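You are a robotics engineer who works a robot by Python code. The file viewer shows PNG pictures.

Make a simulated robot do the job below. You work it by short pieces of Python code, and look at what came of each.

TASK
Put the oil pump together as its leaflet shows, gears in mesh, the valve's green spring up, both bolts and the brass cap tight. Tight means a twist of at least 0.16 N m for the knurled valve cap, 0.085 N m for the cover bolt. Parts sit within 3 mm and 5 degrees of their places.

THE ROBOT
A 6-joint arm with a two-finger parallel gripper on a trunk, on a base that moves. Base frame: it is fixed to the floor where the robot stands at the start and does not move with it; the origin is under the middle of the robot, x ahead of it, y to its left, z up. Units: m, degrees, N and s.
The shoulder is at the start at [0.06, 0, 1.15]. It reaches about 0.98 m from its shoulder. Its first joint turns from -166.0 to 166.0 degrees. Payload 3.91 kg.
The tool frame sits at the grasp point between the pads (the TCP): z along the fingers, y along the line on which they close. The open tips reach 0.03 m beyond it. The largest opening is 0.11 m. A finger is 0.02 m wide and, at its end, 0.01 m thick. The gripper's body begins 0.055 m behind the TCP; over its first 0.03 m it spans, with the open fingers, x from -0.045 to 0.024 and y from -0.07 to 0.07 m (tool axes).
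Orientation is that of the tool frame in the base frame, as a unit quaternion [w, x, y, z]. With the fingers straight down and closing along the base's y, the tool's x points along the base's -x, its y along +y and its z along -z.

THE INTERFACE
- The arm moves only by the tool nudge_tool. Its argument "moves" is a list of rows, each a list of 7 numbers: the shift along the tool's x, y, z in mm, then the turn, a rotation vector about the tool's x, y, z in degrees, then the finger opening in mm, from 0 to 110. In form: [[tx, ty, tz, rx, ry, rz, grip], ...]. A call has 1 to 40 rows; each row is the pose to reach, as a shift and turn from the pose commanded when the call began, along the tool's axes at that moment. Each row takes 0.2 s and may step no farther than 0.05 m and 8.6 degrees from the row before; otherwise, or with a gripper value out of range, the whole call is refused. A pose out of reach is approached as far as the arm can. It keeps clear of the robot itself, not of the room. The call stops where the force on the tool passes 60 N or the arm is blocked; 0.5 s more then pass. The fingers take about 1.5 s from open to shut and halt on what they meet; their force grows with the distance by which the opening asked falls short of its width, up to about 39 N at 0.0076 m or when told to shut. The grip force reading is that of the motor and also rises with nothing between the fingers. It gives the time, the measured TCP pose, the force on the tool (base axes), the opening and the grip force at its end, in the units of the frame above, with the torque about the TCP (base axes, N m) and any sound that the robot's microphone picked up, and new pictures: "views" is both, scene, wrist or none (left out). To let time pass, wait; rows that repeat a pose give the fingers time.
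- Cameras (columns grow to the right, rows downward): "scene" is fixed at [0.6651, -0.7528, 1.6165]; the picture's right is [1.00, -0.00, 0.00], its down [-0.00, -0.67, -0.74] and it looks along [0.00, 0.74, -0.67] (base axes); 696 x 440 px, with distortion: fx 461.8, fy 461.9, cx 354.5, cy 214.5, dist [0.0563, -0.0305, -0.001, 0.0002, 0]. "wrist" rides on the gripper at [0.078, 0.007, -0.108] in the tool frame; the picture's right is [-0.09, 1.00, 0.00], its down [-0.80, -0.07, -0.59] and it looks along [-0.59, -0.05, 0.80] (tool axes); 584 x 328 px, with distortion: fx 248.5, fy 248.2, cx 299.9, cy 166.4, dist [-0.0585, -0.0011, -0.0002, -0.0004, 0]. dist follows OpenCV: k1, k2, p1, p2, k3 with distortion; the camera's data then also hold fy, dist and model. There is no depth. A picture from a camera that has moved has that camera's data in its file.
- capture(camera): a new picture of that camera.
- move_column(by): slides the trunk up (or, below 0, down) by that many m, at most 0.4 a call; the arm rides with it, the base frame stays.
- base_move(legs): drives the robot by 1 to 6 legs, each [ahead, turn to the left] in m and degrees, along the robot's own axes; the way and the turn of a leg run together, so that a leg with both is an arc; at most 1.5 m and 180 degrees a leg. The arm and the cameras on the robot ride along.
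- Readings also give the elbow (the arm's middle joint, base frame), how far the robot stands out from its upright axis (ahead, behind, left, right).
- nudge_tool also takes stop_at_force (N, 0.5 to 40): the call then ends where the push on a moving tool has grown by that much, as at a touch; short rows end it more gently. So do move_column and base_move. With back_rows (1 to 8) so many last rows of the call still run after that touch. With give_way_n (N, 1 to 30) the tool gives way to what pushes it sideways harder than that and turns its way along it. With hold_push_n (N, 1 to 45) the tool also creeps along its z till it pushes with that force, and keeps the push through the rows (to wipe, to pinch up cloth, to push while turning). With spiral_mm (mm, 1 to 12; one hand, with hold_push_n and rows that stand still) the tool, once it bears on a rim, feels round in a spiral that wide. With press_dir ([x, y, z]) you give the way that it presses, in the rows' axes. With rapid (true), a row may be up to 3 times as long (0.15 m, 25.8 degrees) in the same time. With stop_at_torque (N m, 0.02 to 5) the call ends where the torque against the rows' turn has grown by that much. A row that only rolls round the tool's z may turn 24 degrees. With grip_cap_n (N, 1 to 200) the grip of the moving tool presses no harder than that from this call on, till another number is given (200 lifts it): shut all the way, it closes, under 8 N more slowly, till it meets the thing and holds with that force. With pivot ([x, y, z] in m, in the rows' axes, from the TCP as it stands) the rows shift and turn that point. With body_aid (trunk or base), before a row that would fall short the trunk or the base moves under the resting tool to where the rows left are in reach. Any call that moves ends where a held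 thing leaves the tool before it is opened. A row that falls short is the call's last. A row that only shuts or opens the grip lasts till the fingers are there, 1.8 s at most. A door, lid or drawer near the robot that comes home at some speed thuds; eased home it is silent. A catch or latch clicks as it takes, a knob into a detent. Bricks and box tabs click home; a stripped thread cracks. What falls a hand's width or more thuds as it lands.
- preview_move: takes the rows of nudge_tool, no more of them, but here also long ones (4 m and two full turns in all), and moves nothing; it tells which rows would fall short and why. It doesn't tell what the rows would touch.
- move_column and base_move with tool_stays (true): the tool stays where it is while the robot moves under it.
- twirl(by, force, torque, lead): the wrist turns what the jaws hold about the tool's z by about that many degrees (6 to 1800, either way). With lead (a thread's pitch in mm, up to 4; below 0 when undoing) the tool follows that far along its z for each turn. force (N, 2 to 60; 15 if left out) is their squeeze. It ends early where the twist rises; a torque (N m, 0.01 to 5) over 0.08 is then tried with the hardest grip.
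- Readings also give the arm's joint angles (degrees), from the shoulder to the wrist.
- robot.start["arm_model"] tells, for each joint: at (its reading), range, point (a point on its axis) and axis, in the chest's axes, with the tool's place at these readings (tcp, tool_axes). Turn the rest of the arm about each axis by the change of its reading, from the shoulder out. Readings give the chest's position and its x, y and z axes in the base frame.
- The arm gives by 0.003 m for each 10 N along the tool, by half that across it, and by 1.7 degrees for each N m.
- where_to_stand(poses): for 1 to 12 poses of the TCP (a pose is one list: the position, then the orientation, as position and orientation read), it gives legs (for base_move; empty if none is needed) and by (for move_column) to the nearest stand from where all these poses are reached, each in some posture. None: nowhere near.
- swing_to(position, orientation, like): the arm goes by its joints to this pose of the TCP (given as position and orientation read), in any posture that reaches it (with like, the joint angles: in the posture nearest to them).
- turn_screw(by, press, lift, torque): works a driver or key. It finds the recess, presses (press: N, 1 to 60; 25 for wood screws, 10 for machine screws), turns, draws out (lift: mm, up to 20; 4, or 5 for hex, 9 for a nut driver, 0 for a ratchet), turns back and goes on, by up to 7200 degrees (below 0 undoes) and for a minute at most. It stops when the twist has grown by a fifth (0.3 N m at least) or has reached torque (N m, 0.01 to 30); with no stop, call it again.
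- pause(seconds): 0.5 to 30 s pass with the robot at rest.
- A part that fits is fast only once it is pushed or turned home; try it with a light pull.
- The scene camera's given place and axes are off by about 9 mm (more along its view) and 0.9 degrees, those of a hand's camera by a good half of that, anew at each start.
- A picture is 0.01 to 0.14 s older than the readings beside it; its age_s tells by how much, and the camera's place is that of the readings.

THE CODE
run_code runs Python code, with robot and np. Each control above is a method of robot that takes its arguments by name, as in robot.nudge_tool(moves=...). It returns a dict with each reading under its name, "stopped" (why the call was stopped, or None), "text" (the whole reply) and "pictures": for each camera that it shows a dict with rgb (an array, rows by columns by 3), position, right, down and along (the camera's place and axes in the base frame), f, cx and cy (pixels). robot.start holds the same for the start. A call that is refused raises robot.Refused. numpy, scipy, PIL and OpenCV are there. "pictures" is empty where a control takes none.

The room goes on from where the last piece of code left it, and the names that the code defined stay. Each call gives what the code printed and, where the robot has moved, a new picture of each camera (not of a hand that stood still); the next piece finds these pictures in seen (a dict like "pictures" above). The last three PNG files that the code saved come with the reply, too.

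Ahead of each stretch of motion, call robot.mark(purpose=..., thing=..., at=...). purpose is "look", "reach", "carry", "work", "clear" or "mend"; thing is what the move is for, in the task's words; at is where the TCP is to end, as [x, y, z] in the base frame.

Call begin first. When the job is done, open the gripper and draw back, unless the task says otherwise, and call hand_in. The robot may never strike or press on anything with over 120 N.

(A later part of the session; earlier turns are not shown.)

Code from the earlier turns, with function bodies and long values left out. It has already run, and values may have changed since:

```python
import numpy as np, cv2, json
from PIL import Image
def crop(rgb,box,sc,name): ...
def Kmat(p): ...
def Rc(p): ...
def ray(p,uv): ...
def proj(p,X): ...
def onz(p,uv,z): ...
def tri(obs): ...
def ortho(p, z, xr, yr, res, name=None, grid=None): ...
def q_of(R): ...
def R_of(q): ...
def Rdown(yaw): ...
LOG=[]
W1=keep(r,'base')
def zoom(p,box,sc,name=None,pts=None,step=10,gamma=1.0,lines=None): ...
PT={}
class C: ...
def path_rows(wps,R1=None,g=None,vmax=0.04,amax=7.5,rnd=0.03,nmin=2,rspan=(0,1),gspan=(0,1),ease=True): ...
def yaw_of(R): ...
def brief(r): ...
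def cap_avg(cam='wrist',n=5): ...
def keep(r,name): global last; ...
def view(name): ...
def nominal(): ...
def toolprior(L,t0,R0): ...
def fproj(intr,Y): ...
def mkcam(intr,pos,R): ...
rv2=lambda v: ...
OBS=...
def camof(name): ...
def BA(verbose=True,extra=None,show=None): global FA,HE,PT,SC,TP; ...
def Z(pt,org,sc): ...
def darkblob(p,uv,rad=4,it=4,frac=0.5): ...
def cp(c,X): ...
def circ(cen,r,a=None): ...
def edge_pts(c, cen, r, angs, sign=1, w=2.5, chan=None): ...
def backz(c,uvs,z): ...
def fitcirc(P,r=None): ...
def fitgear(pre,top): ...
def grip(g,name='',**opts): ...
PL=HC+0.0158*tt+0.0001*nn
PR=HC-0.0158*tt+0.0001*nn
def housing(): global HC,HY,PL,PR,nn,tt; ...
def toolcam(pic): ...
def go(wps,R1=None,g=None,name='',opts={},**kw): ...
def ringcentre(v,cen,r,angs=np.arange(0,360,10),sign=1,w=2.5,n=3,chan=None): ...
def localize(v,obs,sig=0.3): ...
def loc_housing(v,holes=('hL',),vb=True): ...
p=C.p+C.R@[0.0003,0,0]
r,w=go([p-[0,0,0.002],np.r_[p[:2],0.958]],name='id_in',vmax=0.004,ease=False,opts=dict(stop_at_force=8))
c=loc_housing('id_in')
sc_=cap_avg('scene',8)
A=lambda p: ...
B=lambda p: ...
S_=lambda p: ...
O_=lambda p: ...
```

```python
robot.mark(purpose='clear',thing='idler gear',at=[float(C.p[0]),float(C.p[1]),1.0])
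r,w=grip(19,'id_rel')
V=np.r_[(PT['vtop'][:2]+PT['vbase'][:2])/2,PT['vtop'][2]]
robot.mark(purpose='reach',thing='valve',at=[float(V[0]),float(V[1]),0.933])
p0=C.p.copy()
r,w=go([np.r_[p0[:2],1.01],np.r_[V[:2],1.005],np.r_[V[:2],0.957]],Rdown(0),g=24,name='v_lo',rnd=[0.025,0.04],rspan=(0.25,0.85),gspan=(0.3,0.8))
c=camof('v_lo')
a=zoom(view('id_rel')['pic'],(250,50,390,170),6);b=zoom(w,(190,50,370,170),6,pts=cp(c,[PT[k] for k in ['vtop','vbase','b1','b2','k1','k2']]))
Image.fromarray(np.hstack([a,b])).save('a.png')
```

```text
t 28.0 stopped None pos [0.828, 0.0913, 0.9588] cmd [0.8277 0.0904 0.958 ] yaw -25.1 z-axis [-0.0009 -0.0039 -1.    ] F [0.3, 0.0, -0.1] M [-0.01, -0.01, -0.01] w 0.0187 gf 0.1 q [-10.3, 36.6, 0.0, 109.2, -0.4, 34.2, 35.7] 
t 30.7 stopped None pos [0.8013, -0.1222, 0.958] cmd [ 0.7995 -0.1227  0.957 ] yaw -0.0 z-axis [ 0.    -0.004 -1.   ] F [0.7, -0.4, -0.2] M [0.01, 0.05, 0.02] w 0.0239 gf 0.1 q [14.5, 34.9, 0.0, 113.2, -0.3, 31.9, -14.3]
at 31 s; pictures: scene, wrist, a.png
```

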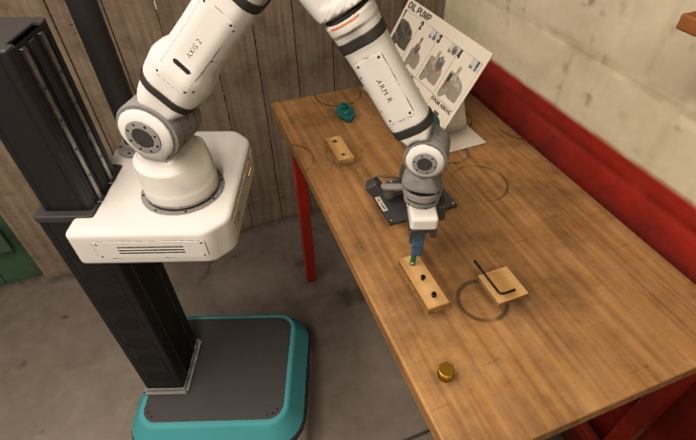

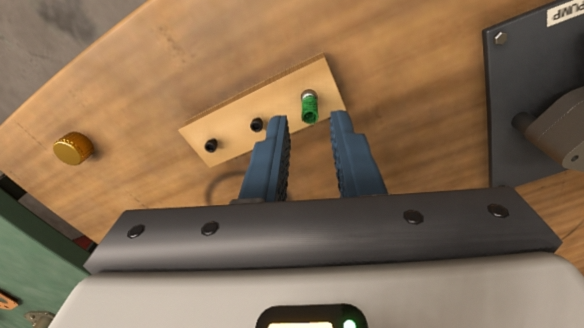

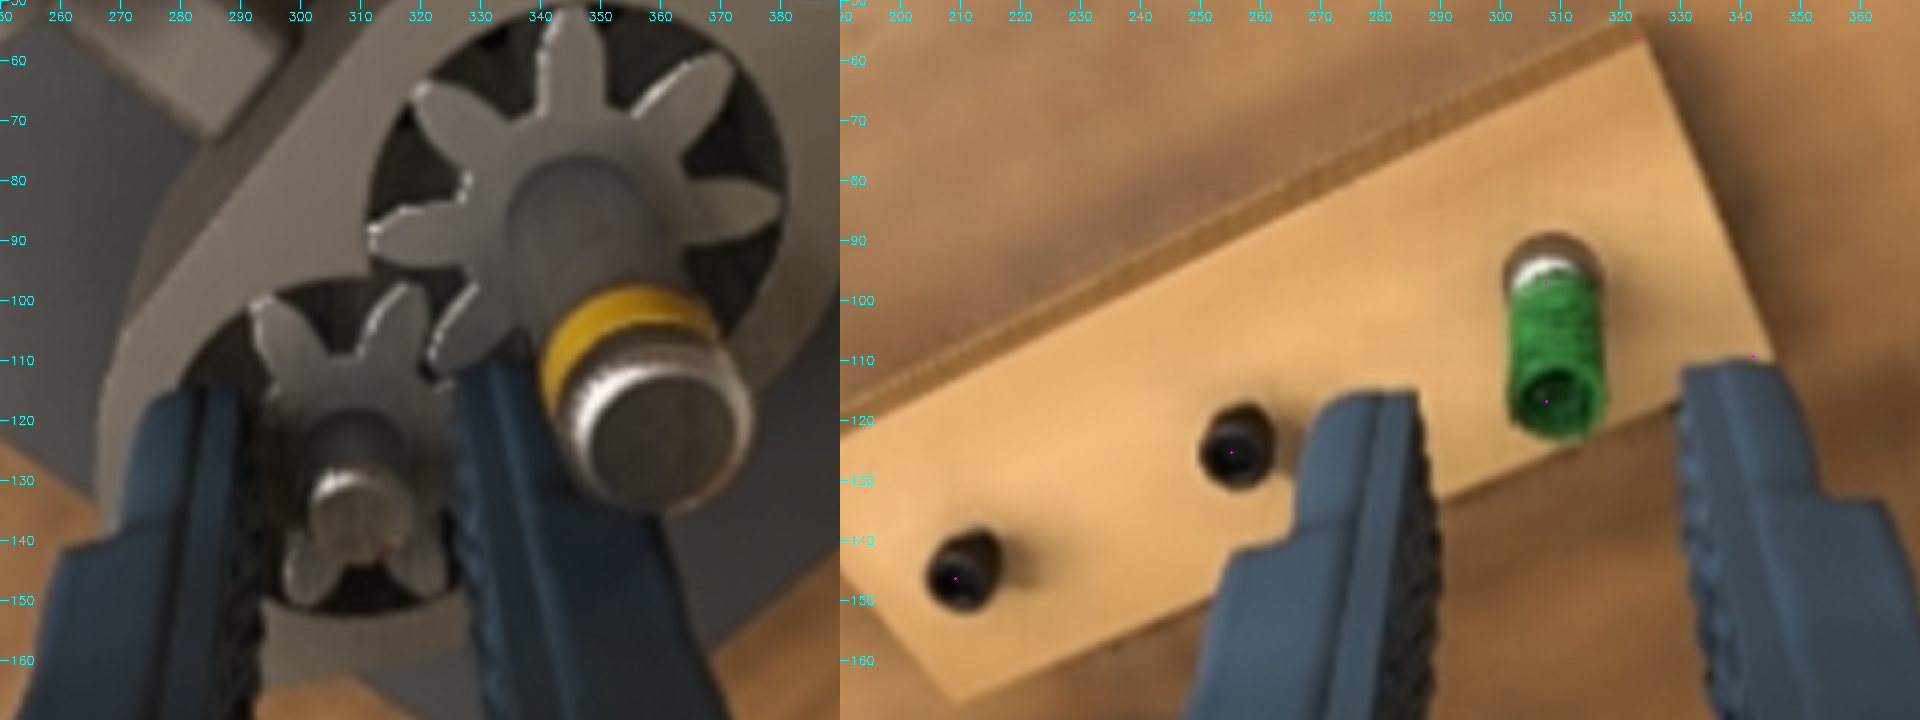

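```python
v='v_lo';A=lambda p:Z((p[0]-840,p[1]),(190,50),6)
OBS['vtop'][v]=A((1557,403));OBS['vbase'][v]=A((1554,279));OBS['b1'][v]=A((1235,456));OBS['b2'][v]=A((961,579));OBS['k1'][v]=A((1644,38));OBS['k4'][v]=A((960,704))
zoom(w,(40,115,110,180),9,'b.png',pts=cp(c,circ(PT['cap'],0.0128,np.arange(0,360,15))))
OBS['k3'][v]=(178.0,129.3);OBS['FR'][v]=(501.8,38.3)
BA(show=['hL','hR','vbore','vtop','vbase','b1','b2','cap','k1','k2','k3','k4','k1b']);housing()
c=camof(v);print('tp-cmd',c['tp']-C.p,c['tR'][:,2])
for k in ['vtop','vbase']: print(k,c['tR'].T@(PT[k]-c['tp']))
zoom(w,(160,20,540,140),4,'a.png',pts=[OBS['k3'][v],OBS['FR'][v]])
```

```text
cost 77.21016691900037 HE dt [-6.6491 -3.7059  2.1039] +- [0.3569 0.2344 1.9184] dr [-0.091  -0.9555 -0.0522] +- [0.1009 0.0799 0.0645] HE t [ 0.0707  0.0031 -0.1064]
scene [  0.1412   2.7243 -12.0844] [-0.6507  0.8906  0.3376] finger [0.0096 0.0288 0.0023]
base [ 0.02 -0.05 -0.13] [-0.01 -0.01 -0.02]
gear_grip [-0.15 -0.24 -0.06] [-0.01 -0.01  0.01]
gear_hi [ 0.23  0.36 -0.34] [-0.04 -0.04 -0.03]
gear_in [ 0.09  0.28 -0.02] [-0.    0.01  0.03]
gear_in2 [ 0.47 -0.07  0.47] [0.02 0.   0.  ]
gear_lo [-0.29  0.07  0.33] [-0.06 -0.    0.06]
gear_over [-0.37  0.26 -0.27] [-0.02  0.    0.02]
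id_in [ 0.31 -0.74  0.3 ] [-0.01  0.01 -0.  ]
id_lo [0.63 0.19 0.18] [ 0.02 -0.02  0.  ]
id_over [-0.45  0.22 -0.32] [ 0.02  0.06 -0.03]
id_over2 [-0.25  0.07  0.12] [0.   0.01 0.  ]
start [-0.63 -0.15 -0.74] [ 0.07  0.01 -0.07]
v_lo [-0.08 -0.51 -0.12] [ 0.07 -0.01 -0.04]
vbore [0.7655 0.0839 0.9292] [0.3 0.2 2. ]
hL [0.8059 0.1468 0.9302] [0.3 0.2 2. ]
hR [0.8369 0.0628 0.9301] [0.4 0.3 2. ]
cap [ 0.8306 -0.3565  0.8804] [0.7 1.1 2.2]
b1 [ 0.8151 -0.1648  0.891 ] [0.5 0.6 2.1]
b2 [ 0.8304 -0.2066  0.8913] [0.6 0.7 2.1]
vtop [ 0.7996 -0.1223  0.9162] [0.5 0.5 2. ]
vbase [ 0.799  -0.1222  0.882 ] [0.5 0.5 2. ]
k1 [ 0.7712 -0.1095  0.8801] [0.4 0.5 2. ]
k2 [ 0.8128 -0.0958  0.8792] [1.  4.2 4.3]
k3 [ 0.8175 -0.2347  0.8809] [0.6 0.8 2.1]
k4 [ 0.8589 -0.219   0.8814] [0.8 0.7 2.2]
k1b [ 0.7714 -0.1085  0.8618] [0.5 1.2 2.3]
{('FR', 'scene'): [0.6, -0.4], ('BR', 'gear_hi'): [0.3, 0.6], ('cvS', 'start'): [-0.5, -0.8], ('it0', 'gear_grip'): [-0.0, 0.6], ('it2', 'gear_lo'): [0.1, 0.6]}
housing [0.8214 0.1048 0.9302] 20.31394098340259 0.0895316936427874
tp-cmd [0.001  0.0001 0.0005] [-0.0004 -0.0051 -1.    ]
vtop [0.0009 0.0005 0.0413]
vbase [0.0014 0.0008 0.0754]
at 31 s; pictures: b.png, a.png
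```

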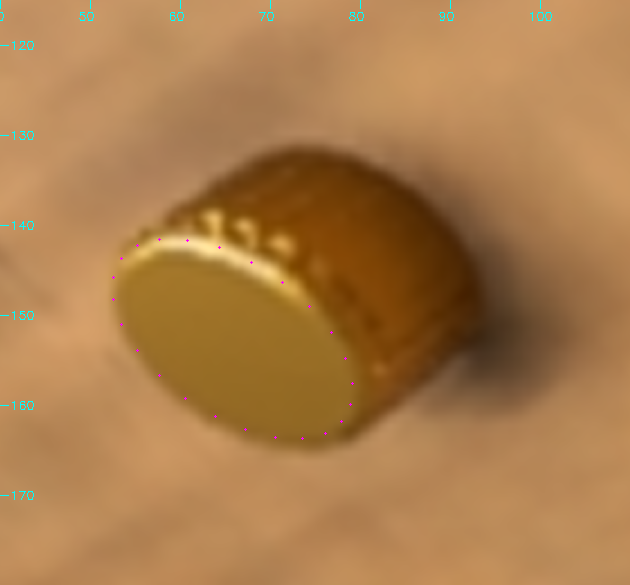

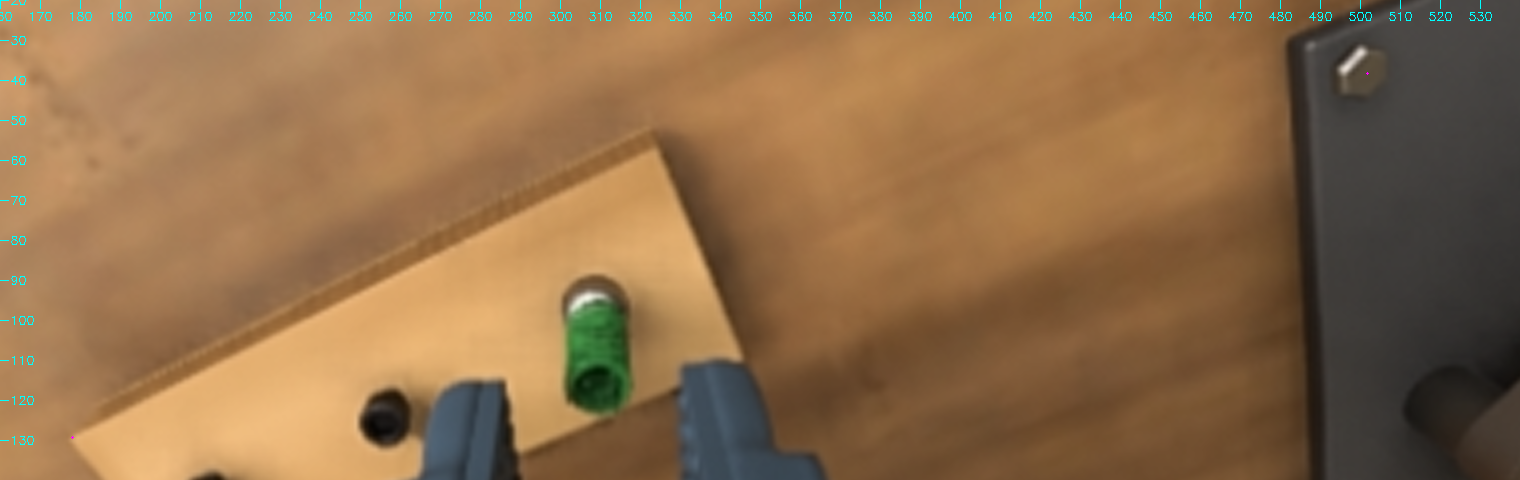

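```python
r,w=go([[0.7987,-0.1221,0.950],[0.7987,-0.1221,0.9338]],g=19,name='v_at',vmax=0.01)
r,w2=grip(0,'v_grip',grip_cap_n=18)
a=zoom(w,(250,60,370,180),6);b=zoom(w2,(250,60,370,180),6)
Image.fromarray(np.hstack([a,b])).save('a.png')
```

```text
t 32.2 stopped None pos [0.7995, -0.1221, 0.9326] cmd [ 0.7987 -0.1221  0.9338] yaw -0.0 z-axis [-0.002 -0.004 -1.   ] F [-0.2, -0.7, -0.5] M [-0.01, 0.01, -0.02] w 0.0191 gf 0.0 q [14.5, 37.6, 0.0, 113.3, -0.4, 29.1, -14.2] 
t 33.2 stopped None pos [0.7998, -0.122, 0.9323] cmd [ 0.7987 -0.1221  0.9338] yaw -0.0 z-axis [-0.002 -0.004 -1.   ] F [-1.7, 0.3, 0.5] M [0.04, 0.04, 0.0] w 0.0099 gf 15.2 q [14.5, 37.7, 0.0, 113.2, -0.4, 29.2, -14.2]
at 33 s; pictures: scene, wrist, a.png
```

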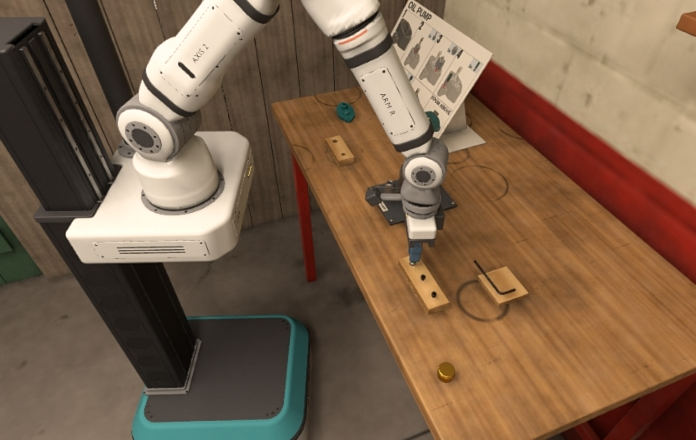

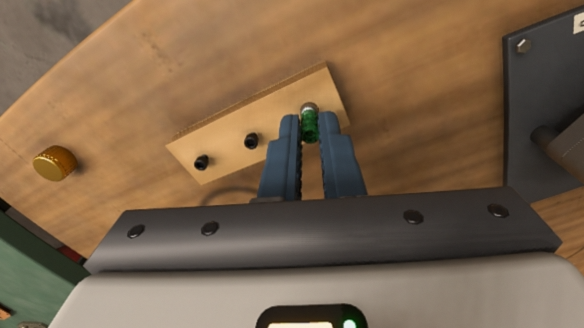

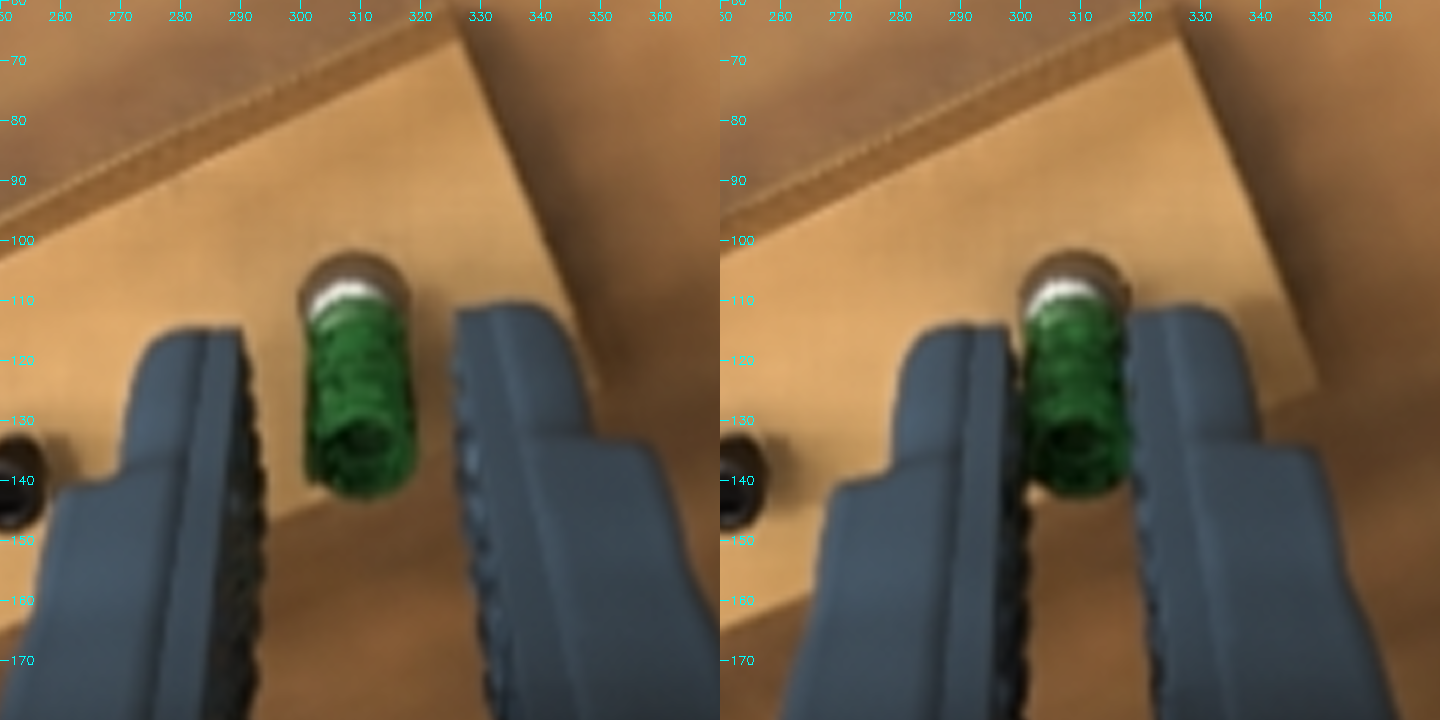

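```python
VB=PT['vbore'].copy()
robot.mark(purpose='carry',thing='valve',at=[float(VB[0]),float(VB[1]),0.96])
p0=C.p.copy()
r,w=go([np.r_[p0[:2],1.025],np.r_[VB[:2],1.025],np.r_[VB[:2],1.004]],Rdown(45),name='v_over',rnd=[0.06,0.018],rspan=(0.15,0.85))
c=camof('v_over')
zoom(w,(250,50,370,170),8,'a.png',pts=cp(c,circ(VB,0.0065,np.arange(0,360,15))))
zoom(cap_avg('scene'),(365,130,425,205),12,'b.png')
```

```text
t 36.1 stopped None pos [0.7649, 0.0845, 1.0044] cmd [0.7655 0.0839 1.004 ] yaw 44.7 z-axis [ 0.0026 -0.0011 -1.    ] F [0.1, 1.3, 0.3] M [0.0, 0.01, -0.02] w 0.0099 gf 16.0 q [-10.9, 25.6, 0.0, 120.3, -0.1, 33.9, -33.8]
at 36 s; pictures: scene, wrist, a.png, b.png
```

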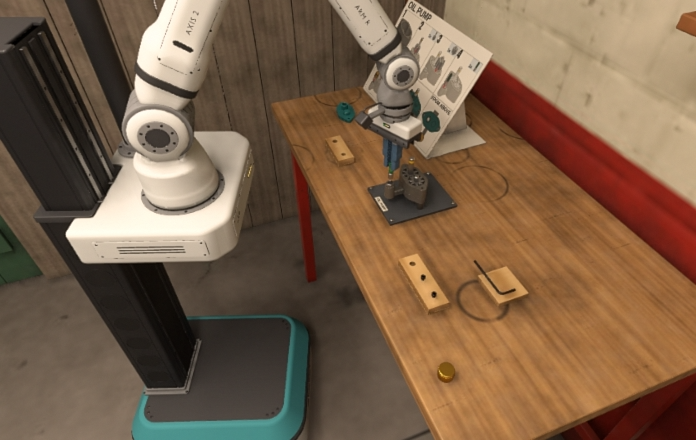

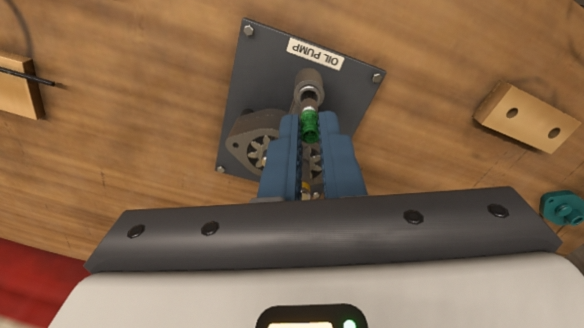

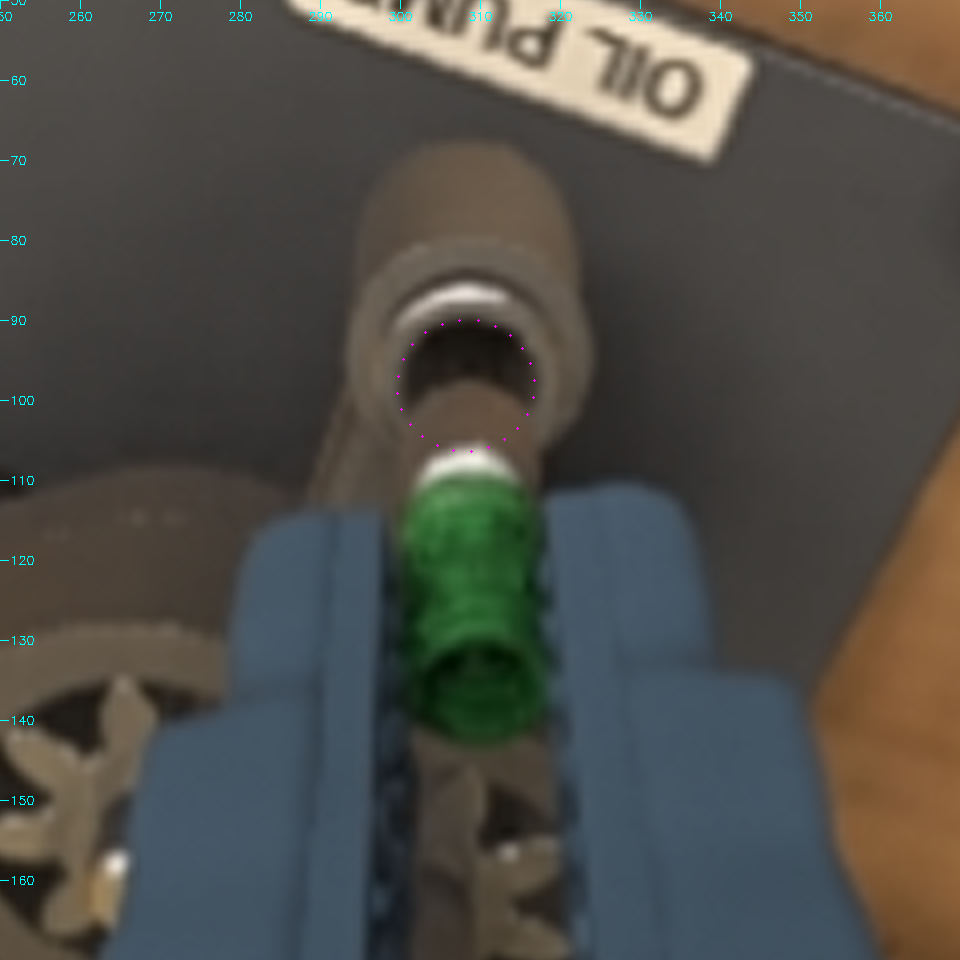

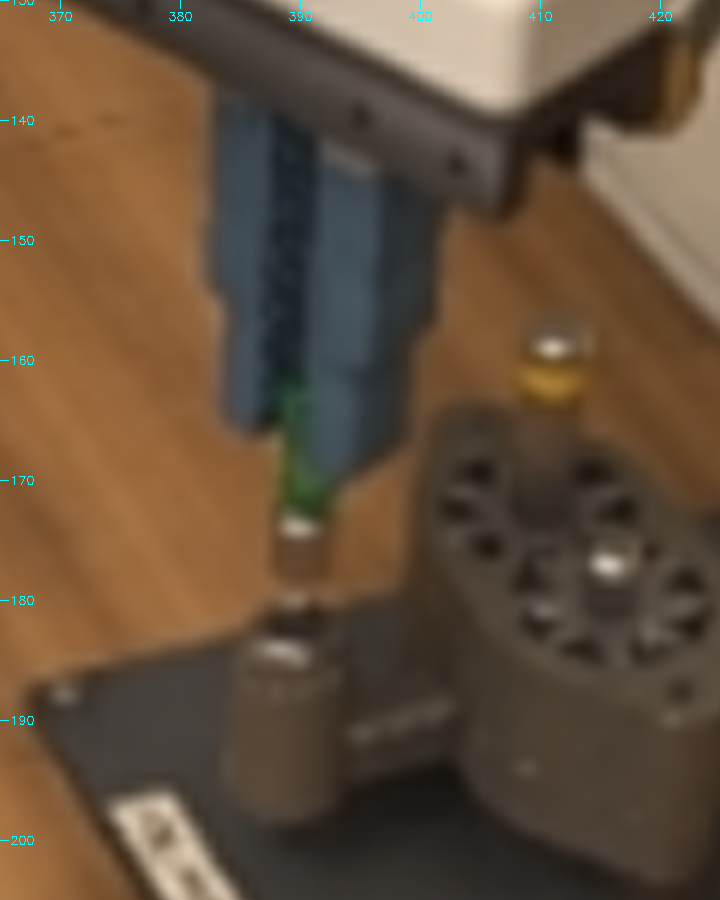

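```python
v='v_over';c=camof(v);tc=toolcam(w)
uvb=ringcentre(v,VB,0.0065,45+np.arange(100,261,8),w=2)
print(uvb)
uh=darkblob(c,cp(c,PT['hR']),5)
c=localize(v,[(VB,uvb[0]),(PT['hR'],uh)])
print('bore in tool',c['tR'].T@(VB-c['tp']))
for zt in (0.058,0.06,0.062,0.064,0.066): print(zt,onz(tc,(308.6,97.4),zt)-[0.006,0,0])
print('top',onz(tc,(309.8,136),0.0165),'plunger at block level',onz(tc,(309.0,101.7),0.0523)-[0.006,0,0])
```

```text
((np.float64(308.61873341366316), np.float64(97.9655314638898)), array([0.765 , 0.084 , 0.9292]), np.float64(0.006431435662277763), np.float64(0.00011362530565538734))
loc [0.33 0.18 0.04] res [-0.34 -0.16  0.43  0.44] tp-cmd [0.53 0.53 0.22] z [ 0.003  -0.0008 -1.    ] yaw 44.79
bore in tool [0.0009 0.0002 0.0751]
0.058 [0.0017 0.0007 0.058 ]
0.06 [0.0009 0.0007 0.06  ]
0.062 [0.0002 0.0007 0.062 ]
0.064 [-0.0006  0.0006  0.064 ]
0.066 [-0.0014  0.0006  0.066 ]
top [0.0009 0.0002 0.0165] plunger at block level [0.0009 0.0008 0.0523]
at 36 s; pictures: none, as the robot has not moved
```

```python
p=C.p+C.R@[0,-0.0002,0]
r,w=go([p-[0,0,0.005],np.r_[p[:2],0.960]],name='v_in',vmax=0.005,ease=False,opts=dict(stop_at_force=4))
c=camof('v_in')
zoom(w,(250,50,370,170),8,'a.png',pts=cp(c,circ(VB,0.0065,np.arange(0,360,15))))
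```

```text
t 37.6 stopped stopped in row 5: the force on the tool changed by as much as was asked; the commanded pose now lies on the row's line, as far along as the tool got pos [0.7673, 0.0841, 0.9881] cmd [0.7656 0.0838 0.9881] yaw 44.7 z-axis [ 0.0026 -0.0011 -1.    ] F [0.3, 0.7, 0.1] M [-0.03, 0.0, 0.0] w 0.0099 gf 15.0 q [-10.9, 27.4, 0.0, 120.5, 0.0, 31.9, -33.9]
at 38 s; pictures: scene, wrist, a.png
```

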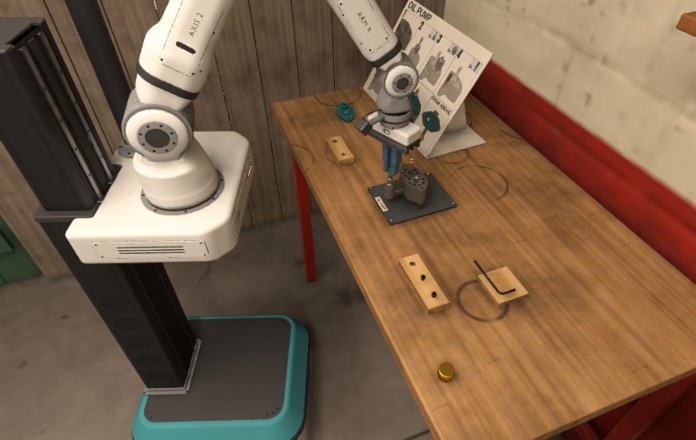

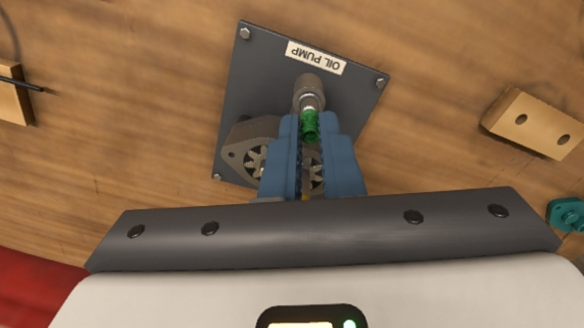

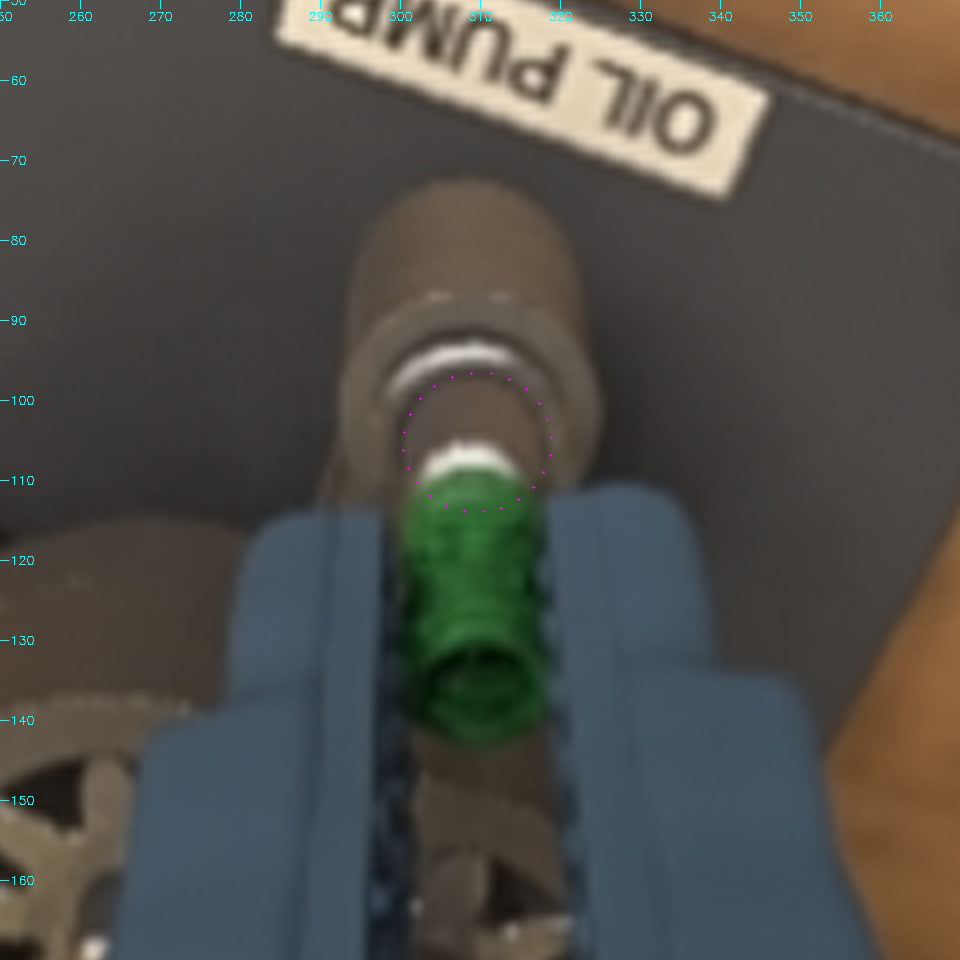

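```python
p=C.p+C.R@[0.0003,0,0]
r,w=go([np.r_[p[:2],0.9865],np.r_[p[:2],0.9605]],name='v_in2',vmax=0.004,ease=False,opts=dict(stop_at_force=6))
c=camof('v_in2')
zoom(w,(250,50,370,170),8,'a.png',pts=cp(c,circ(VB,0.0065,np.arange(0,360,15))))
```

```text
t 38.6 stopped stopped in row 2: the force on the tool changed by as much as was asked; the commanded pose now lies on the row's line, as far along as the tool got pos [0.7673, 0.0836, 0.9881] cmd [0.7656 0.0838 0.9881] yaw 44.7 z-axis [ 0.  0. -1.] F [-1.4, 0.0, 1.8] M [0.02, 0.05, -0.04] w 0.0099 gf 15.4 q [-10.8, 27.4, 0.0, 120.5, 0.1, 31.9, -34.1]
at 39 s; pictures: scene, wrist, a.png
```

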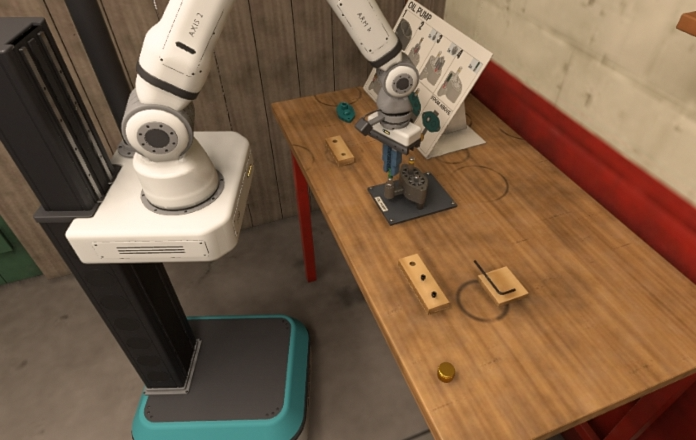

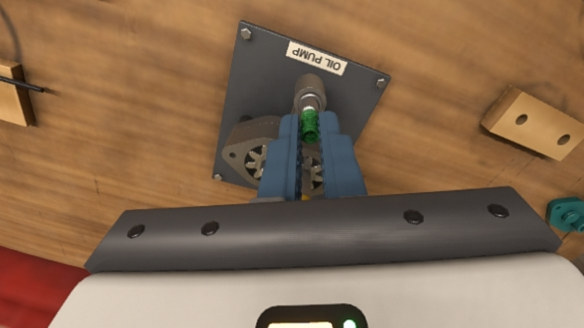

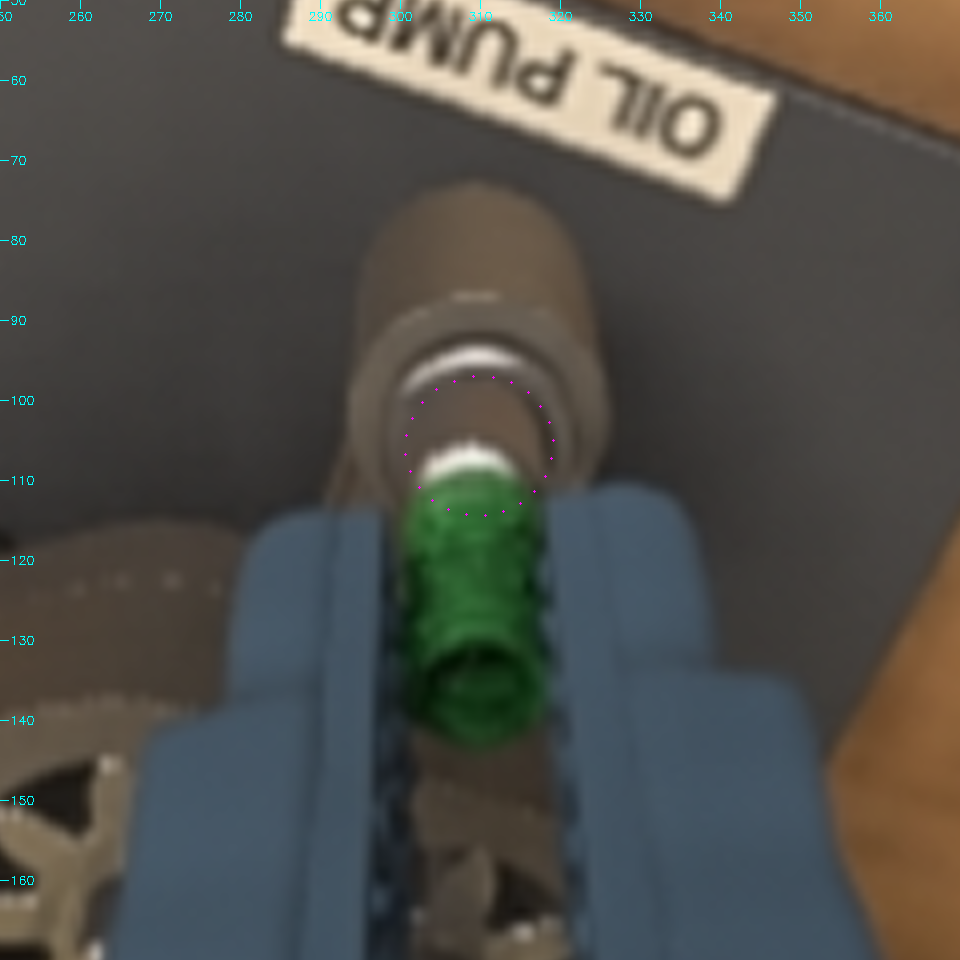

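```python
def zoomc(p,box,sc,lo=None,hi=None,**kw):
    rgb=p['rgb'].astype(float);x0,y0,x1,y1=box;sub=rgb[int(max(y0,0)):int(y1),int(x0):int(x1)]
    lo=np.percentile(sub,1) if lo is None else lo;hi=np.percentile(sub,92) if hi is None else hi
    return zoom(np.clip((rgb-lo)/(hi-lo)*255,0,255).astype(np.uint8),box,sc,**kw)
w=cap_avg(n=16)
ims=[zoomc(q,(290,80,330,125),15,lo=10,hi=130) for q in (view('v_over')['pic'],view('v_in')['pic'],w)]
Image.fromarray(np.hstack(ims)).save('a.png')
for v in ['v_in','v_in2']:
    c=camof(v);uh=darkblob(c,cp(c,PT['hR']),5)
    o=ringcentre(v,VB-[0,0,0.007],0.0113,45+np.arange(90,271,8),sign=-1,w=2.5);print(o)
    c=localize(v,[(VB-[0,0,0.007],o[0]),(PT['hR'],uh)]);print('bore in tool',c['tR'].T@(VB-c['tp']))
o=ringcentre('v_over',VB-[0,0,0.007],0.0113,45+np.arange(90,271,8),sign=-1,w=2.5);print(o)
print(robot.pause(seconds=0.5)['text'])
```

```text
((np.float64(308.47180227180075), np.float64(101.96492701874712)), array([0.7661, 0.0835, 0.9222]), np.float64(0.011862134672136333), np.float64(0.0001512198774840523))
loc [-0.44  0.58  0.07] res [ 0.01 -0.43  0.15  0.76] tp-cmd [1.01 1.03 0.11] z [ 0.002  -0.0007 -1.    ] yaw 44.76
bore in tool [0.0015 0.0003 0.059 ]
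((np.float64(309.75232972177395), np.float64(102.5333263976875)), array([0.7657, 0.0842, 0.9222]), np.float64(0.01193442576718896), np.float64(0.0003035422297512965))
loc [-0.05  0.02  0.05] res [-0.13 -0.48  0.16  0.78] tp-cmd [ 1.24 -0.01  0.27] z [ 0.0013  0.0008 -1.    ] yaw 44.76
bore in tool [0.001  0.0011 0.0592]
((np.float64(308.56921328503313), np.float64(94.44769641887233)), array([0.7653, 0.0841, 0.9222]), np.float64(0.011974063036494646), np.float64(0.00028414912113742277))
time: 39.1
position: [0.7672, 0.084, 0.9878]
orientation: [0.001, -0.38, 0.925, -0.001]
force: [0.5, -0.6, -0.2]
mean force: [-0.11, -0.14, 0.24]
moment: [-0.01, -0.01, -0.01]
gripper_width: 0.0099
grip_force: 15.0
joint angles: [-10.9, 27.5, 0.0, 120.5, 0.0, 31.9, -33.9]
elbow: [0.5434, 0.0396, 1.488]
trunk travel left (down, up): [-0.575, 0.035]
robot x, y, heading: [0.2655, 0.0008, 0.1]
stands out: [0.555, 0.26, 0.263, 0.263]
chest position: [0.2677, -0.0003, 1.1495]
chest axes: [[1.0, 0.0003, -0.0001], [-0.0003, 1.0, -0.0001], [0.0001, 0.0001, 1.0]]
at 39 s; pictures: scene, wrist, a.png
```

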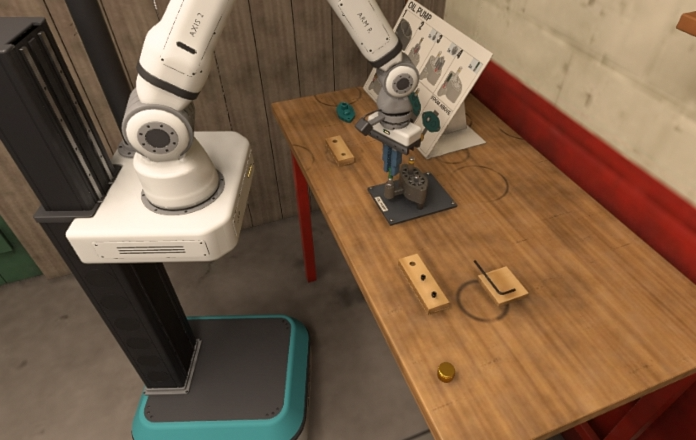

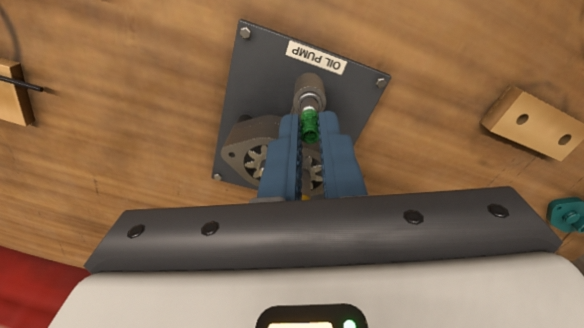

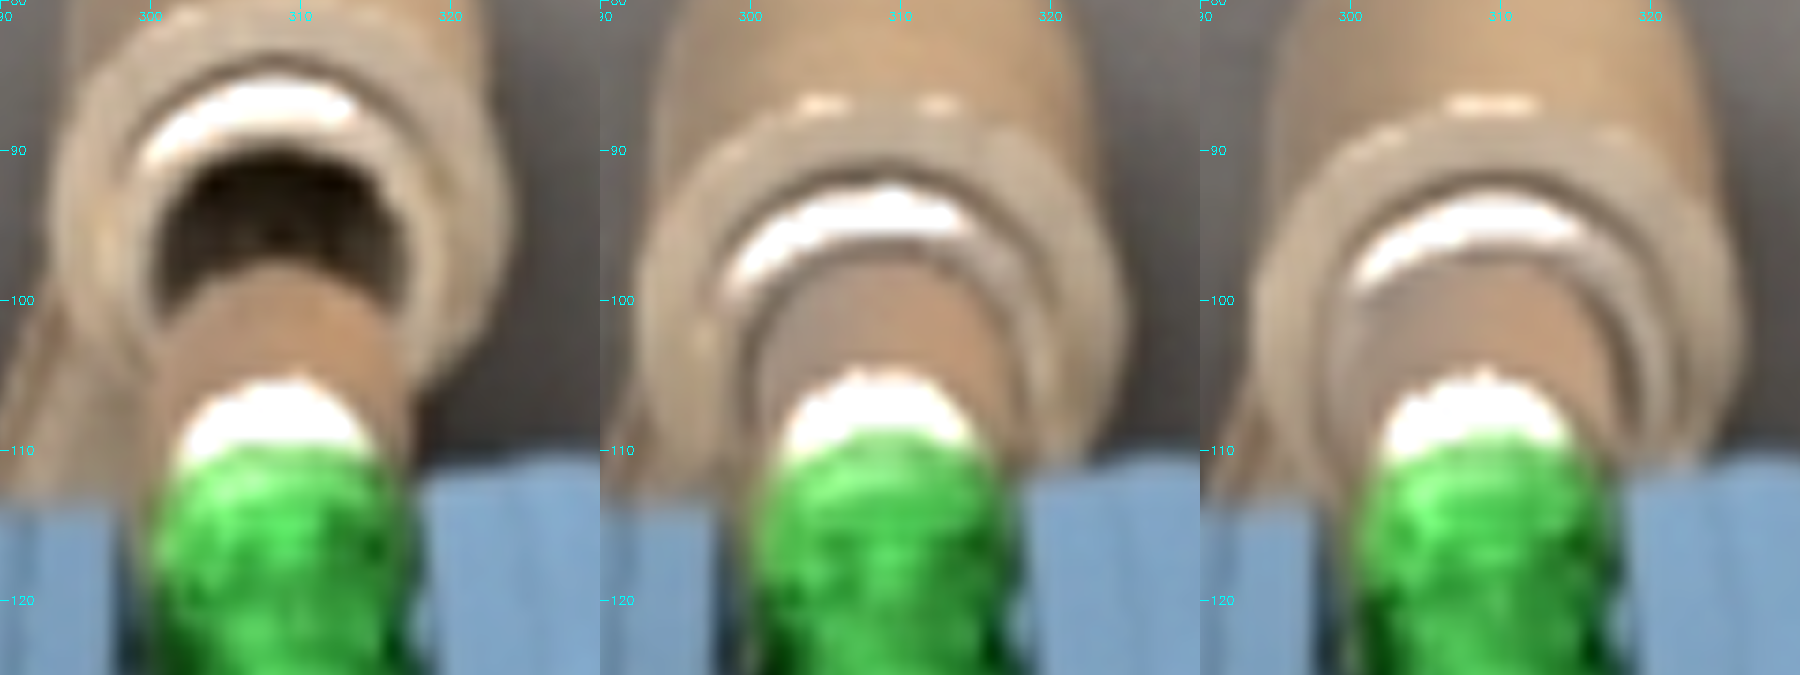

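```python
p=C.p+C.R@[-0.0003,0.0007,0]
rows=[[-0.3,0.7,-0.3,0,0,0,0]]+[[-0.3,0.7,z,0,0,0,0] for z in [0.5,1.5,3,6,10,14,18,22,25,27.5]]
p0=C.p.copy()
r=robot.nudge_tool(moves=rows,stop_at_force=5)
C.p=np.r_[p[:2],r['position'][2] if r['stopped'] else p0[2]-0.0275];brief(r);w=keep(r,'v_in3');LOG[-1]['cmd']=C.p.copy();LOG[-1]['cmdR']=C.R.copy()
zoomc(w,(280,80,340,150),12,lo=10,hi=150,name='a.png')
```

```text
t 40.7 stopped stopped in row 5: the force on the tool changed by as much as was asked; the commanded pose now lies on the row's line, as far along as the tool got pos [0.7661, 0.0852, 0.9887] cmd [0.7653 0.0845 0.9887] yaw 44.7 z-axis [ 0.0026 -0.0011 -1.    ] F [-0.8, -1.0, -0.3] M [0.03, 0.02, -0.03] w 0.0099 gf 15.6 q [-11.0, 27.3, 0.0, 120.7, -0.1, 31.7, -33.8]
at 41 s; pictures: scene, wrist, a.png
```

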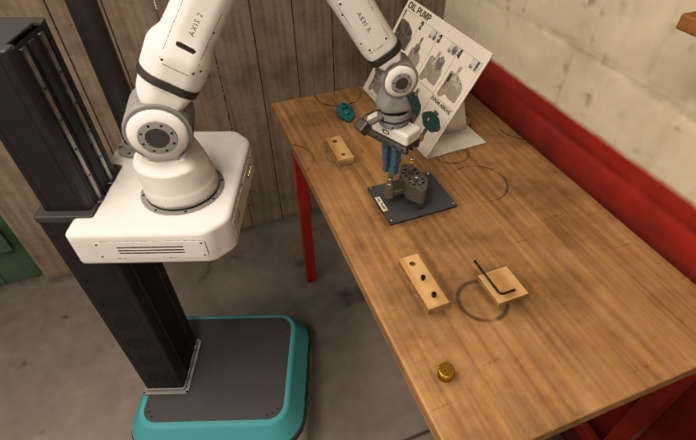

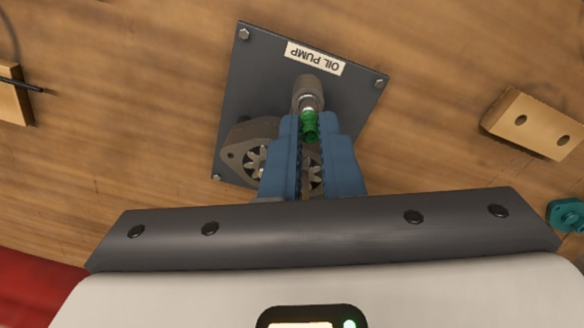

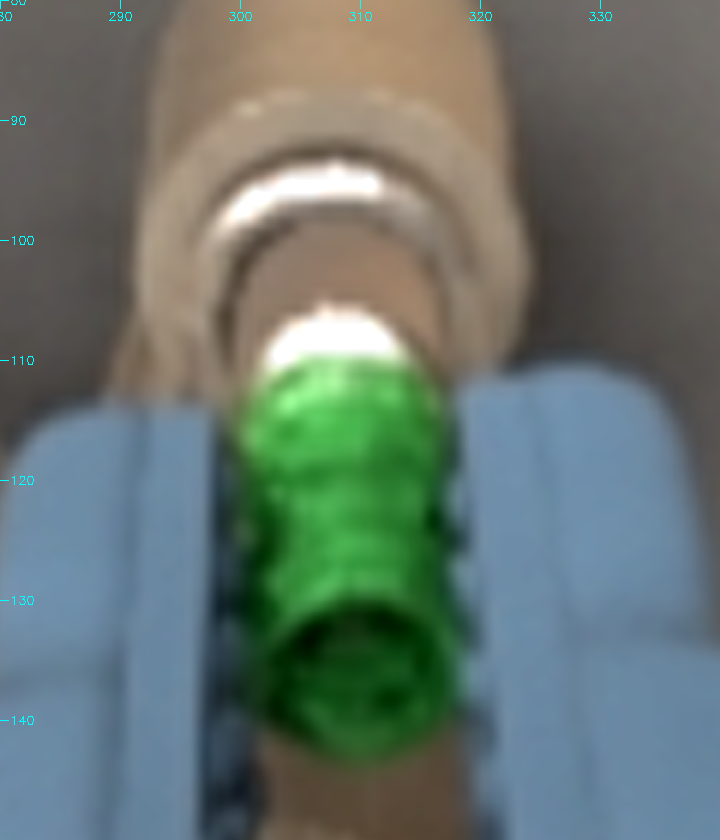

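```python
def spiral(name,push=6,mm=2,n=3,**kw):
    r=robot.nudge_tool(moves=[[0,0,0,0,0,0,C.g]]*n,hold_push_n=push,spiral_mm=mm,**kw)
    print(r['text']);C.p=np.array(r['position']);w=keep(r,name);LOG[-1]['cmd']=C.p.copy();LOG[-1]['cmdR']=C.R.copy();return r,w
robot.mark(purpose='work',thing='valve',at=[float(VB[0]),float(VB[1]),0.96])
r,w=spiral('v_sp',push=5,mm=2,grip_cap_n=25)
zoomc(w,(270,80,350,160),10,lo=10,hi=170,name='a.png')
```

```text
time: 49.6
position: [0.7654, 0.0834, 0.9582]
orientation: [0.001, -0.384, 0.923, 0.004]
force: [-1.4, 3.1, 0.7]
mean force: [1.38, -0.05, 2.04]
moment: [0.13, 0.06, -0.01]
gripper_width: 0.0096
grip_force: 23.1
joint angles: [-10.5, 31.2, 0.0, 121.0, 1.0, 27.9, -35.7]
elbow: [0.5627, 0.0459, 1.4725]
joints allow a turn about the tool's z of: [200.0, -130.0]
the tool went since the first touch: [0.0004, -0.0013, 0.0]
trunk travel left (down, up): [-0.575, 0.035]
robot x, y, heading: [0.2655, 0.0008, 0.1]
stands out: [0.555, 0.26, 0.263, 0.263]
chest position: [0.2676, 0.0001, 1.1495]
chest axes: [[1.0, 0.0002, 0.0], [-0.0002, 1.0, -0.0005], [0.0, 0.0005, 1.0]]
stopped in row 3: it sank and bears again, or is held from two sides; the commanded pose is now the measured one
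at 50 s; pictures: scene, wrist, a.png
```

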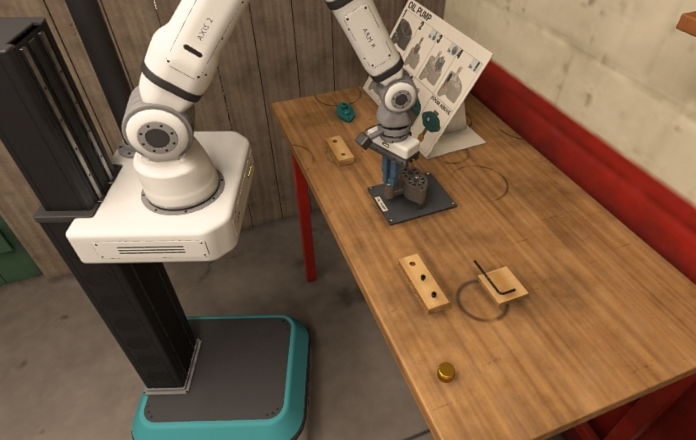

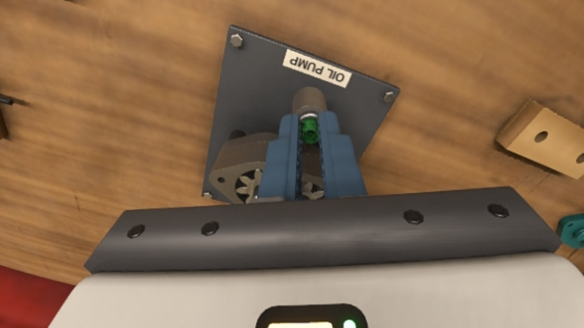

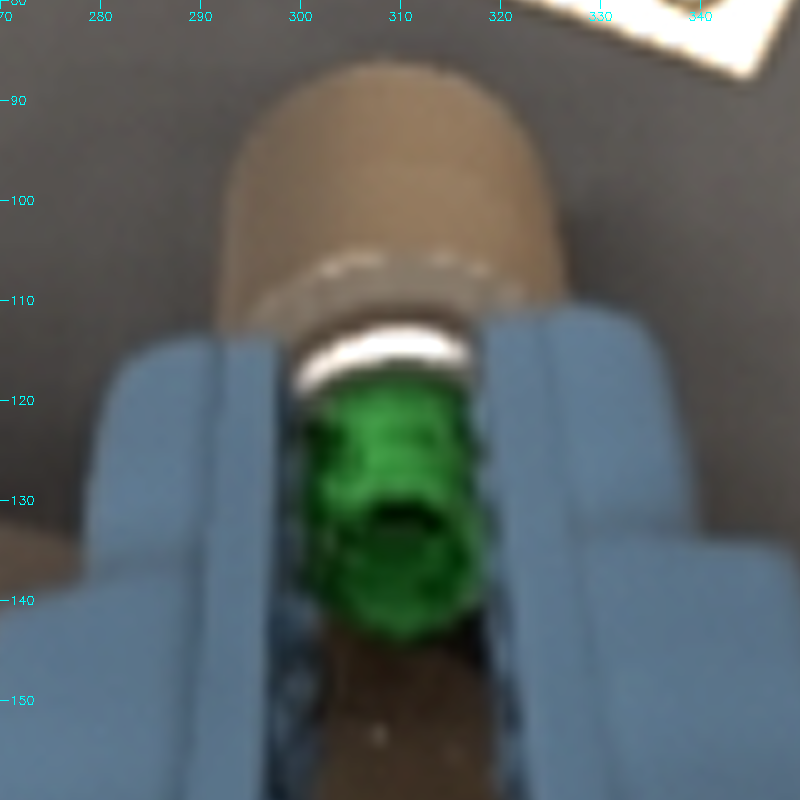

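```python
C.R=R_of(r['orientation'])
robot.mark(purpose='clear',thing='valve',at=[float(C.p[0]),float(C.p[1]),1.0])
r=robot.nudge_tool(moves=[[0,0,-0.7,0,0,0,20]]*3,grip_cap_n=200);C.p=C.p+C.R@[0,0,-0.0007];C.g=20;brief(r);w=keep(r,'v_rel');LOG[-1]['cmd']=C.p.copy();LOG[-1]['cmdR']=C.R.copy()
zoomc(w,(270,80,350,160),10,lo=10,hi=170,name='a.png')
zoom(cap_avg('scene'),(365,140,435,215),12,'b.png')
CV=(PT['cvL']+PT['cvR'])/2;d=PT['cvL']-PT['cvR'];print(CV,np.degrees(np.arctan2(d[1],d[0])),np.linalg.norm(d),PT['cvS'])
ortho(camof('gear_grip'),0.872,(0.61,0.72),(0.43,0.57),0.00015,'c.png',0.02)
```

```text
t 50.5 stopped None pos [0.7656, 0.0833, 0.9587] cmd [0.7654 0.0834 0.9589] yaw 45.2 z-axis [-0.0012  0.0082 -1.    ] F [0.2, 0.6, -1.0] M [0.01, 0.0, -0.01] w 0.0198 gf 0.0 q [-10.5, 31.1, 0.0, 120.9, 1.0, 28.0, -35.6] 
[0.6633 0.502  0.8716] 101.95510162848863 0.09044398923722463 [0.6595 0.5163 0.8866]
at 51 s; pictures: scene, wrist, a.png, b.png, c.png
```

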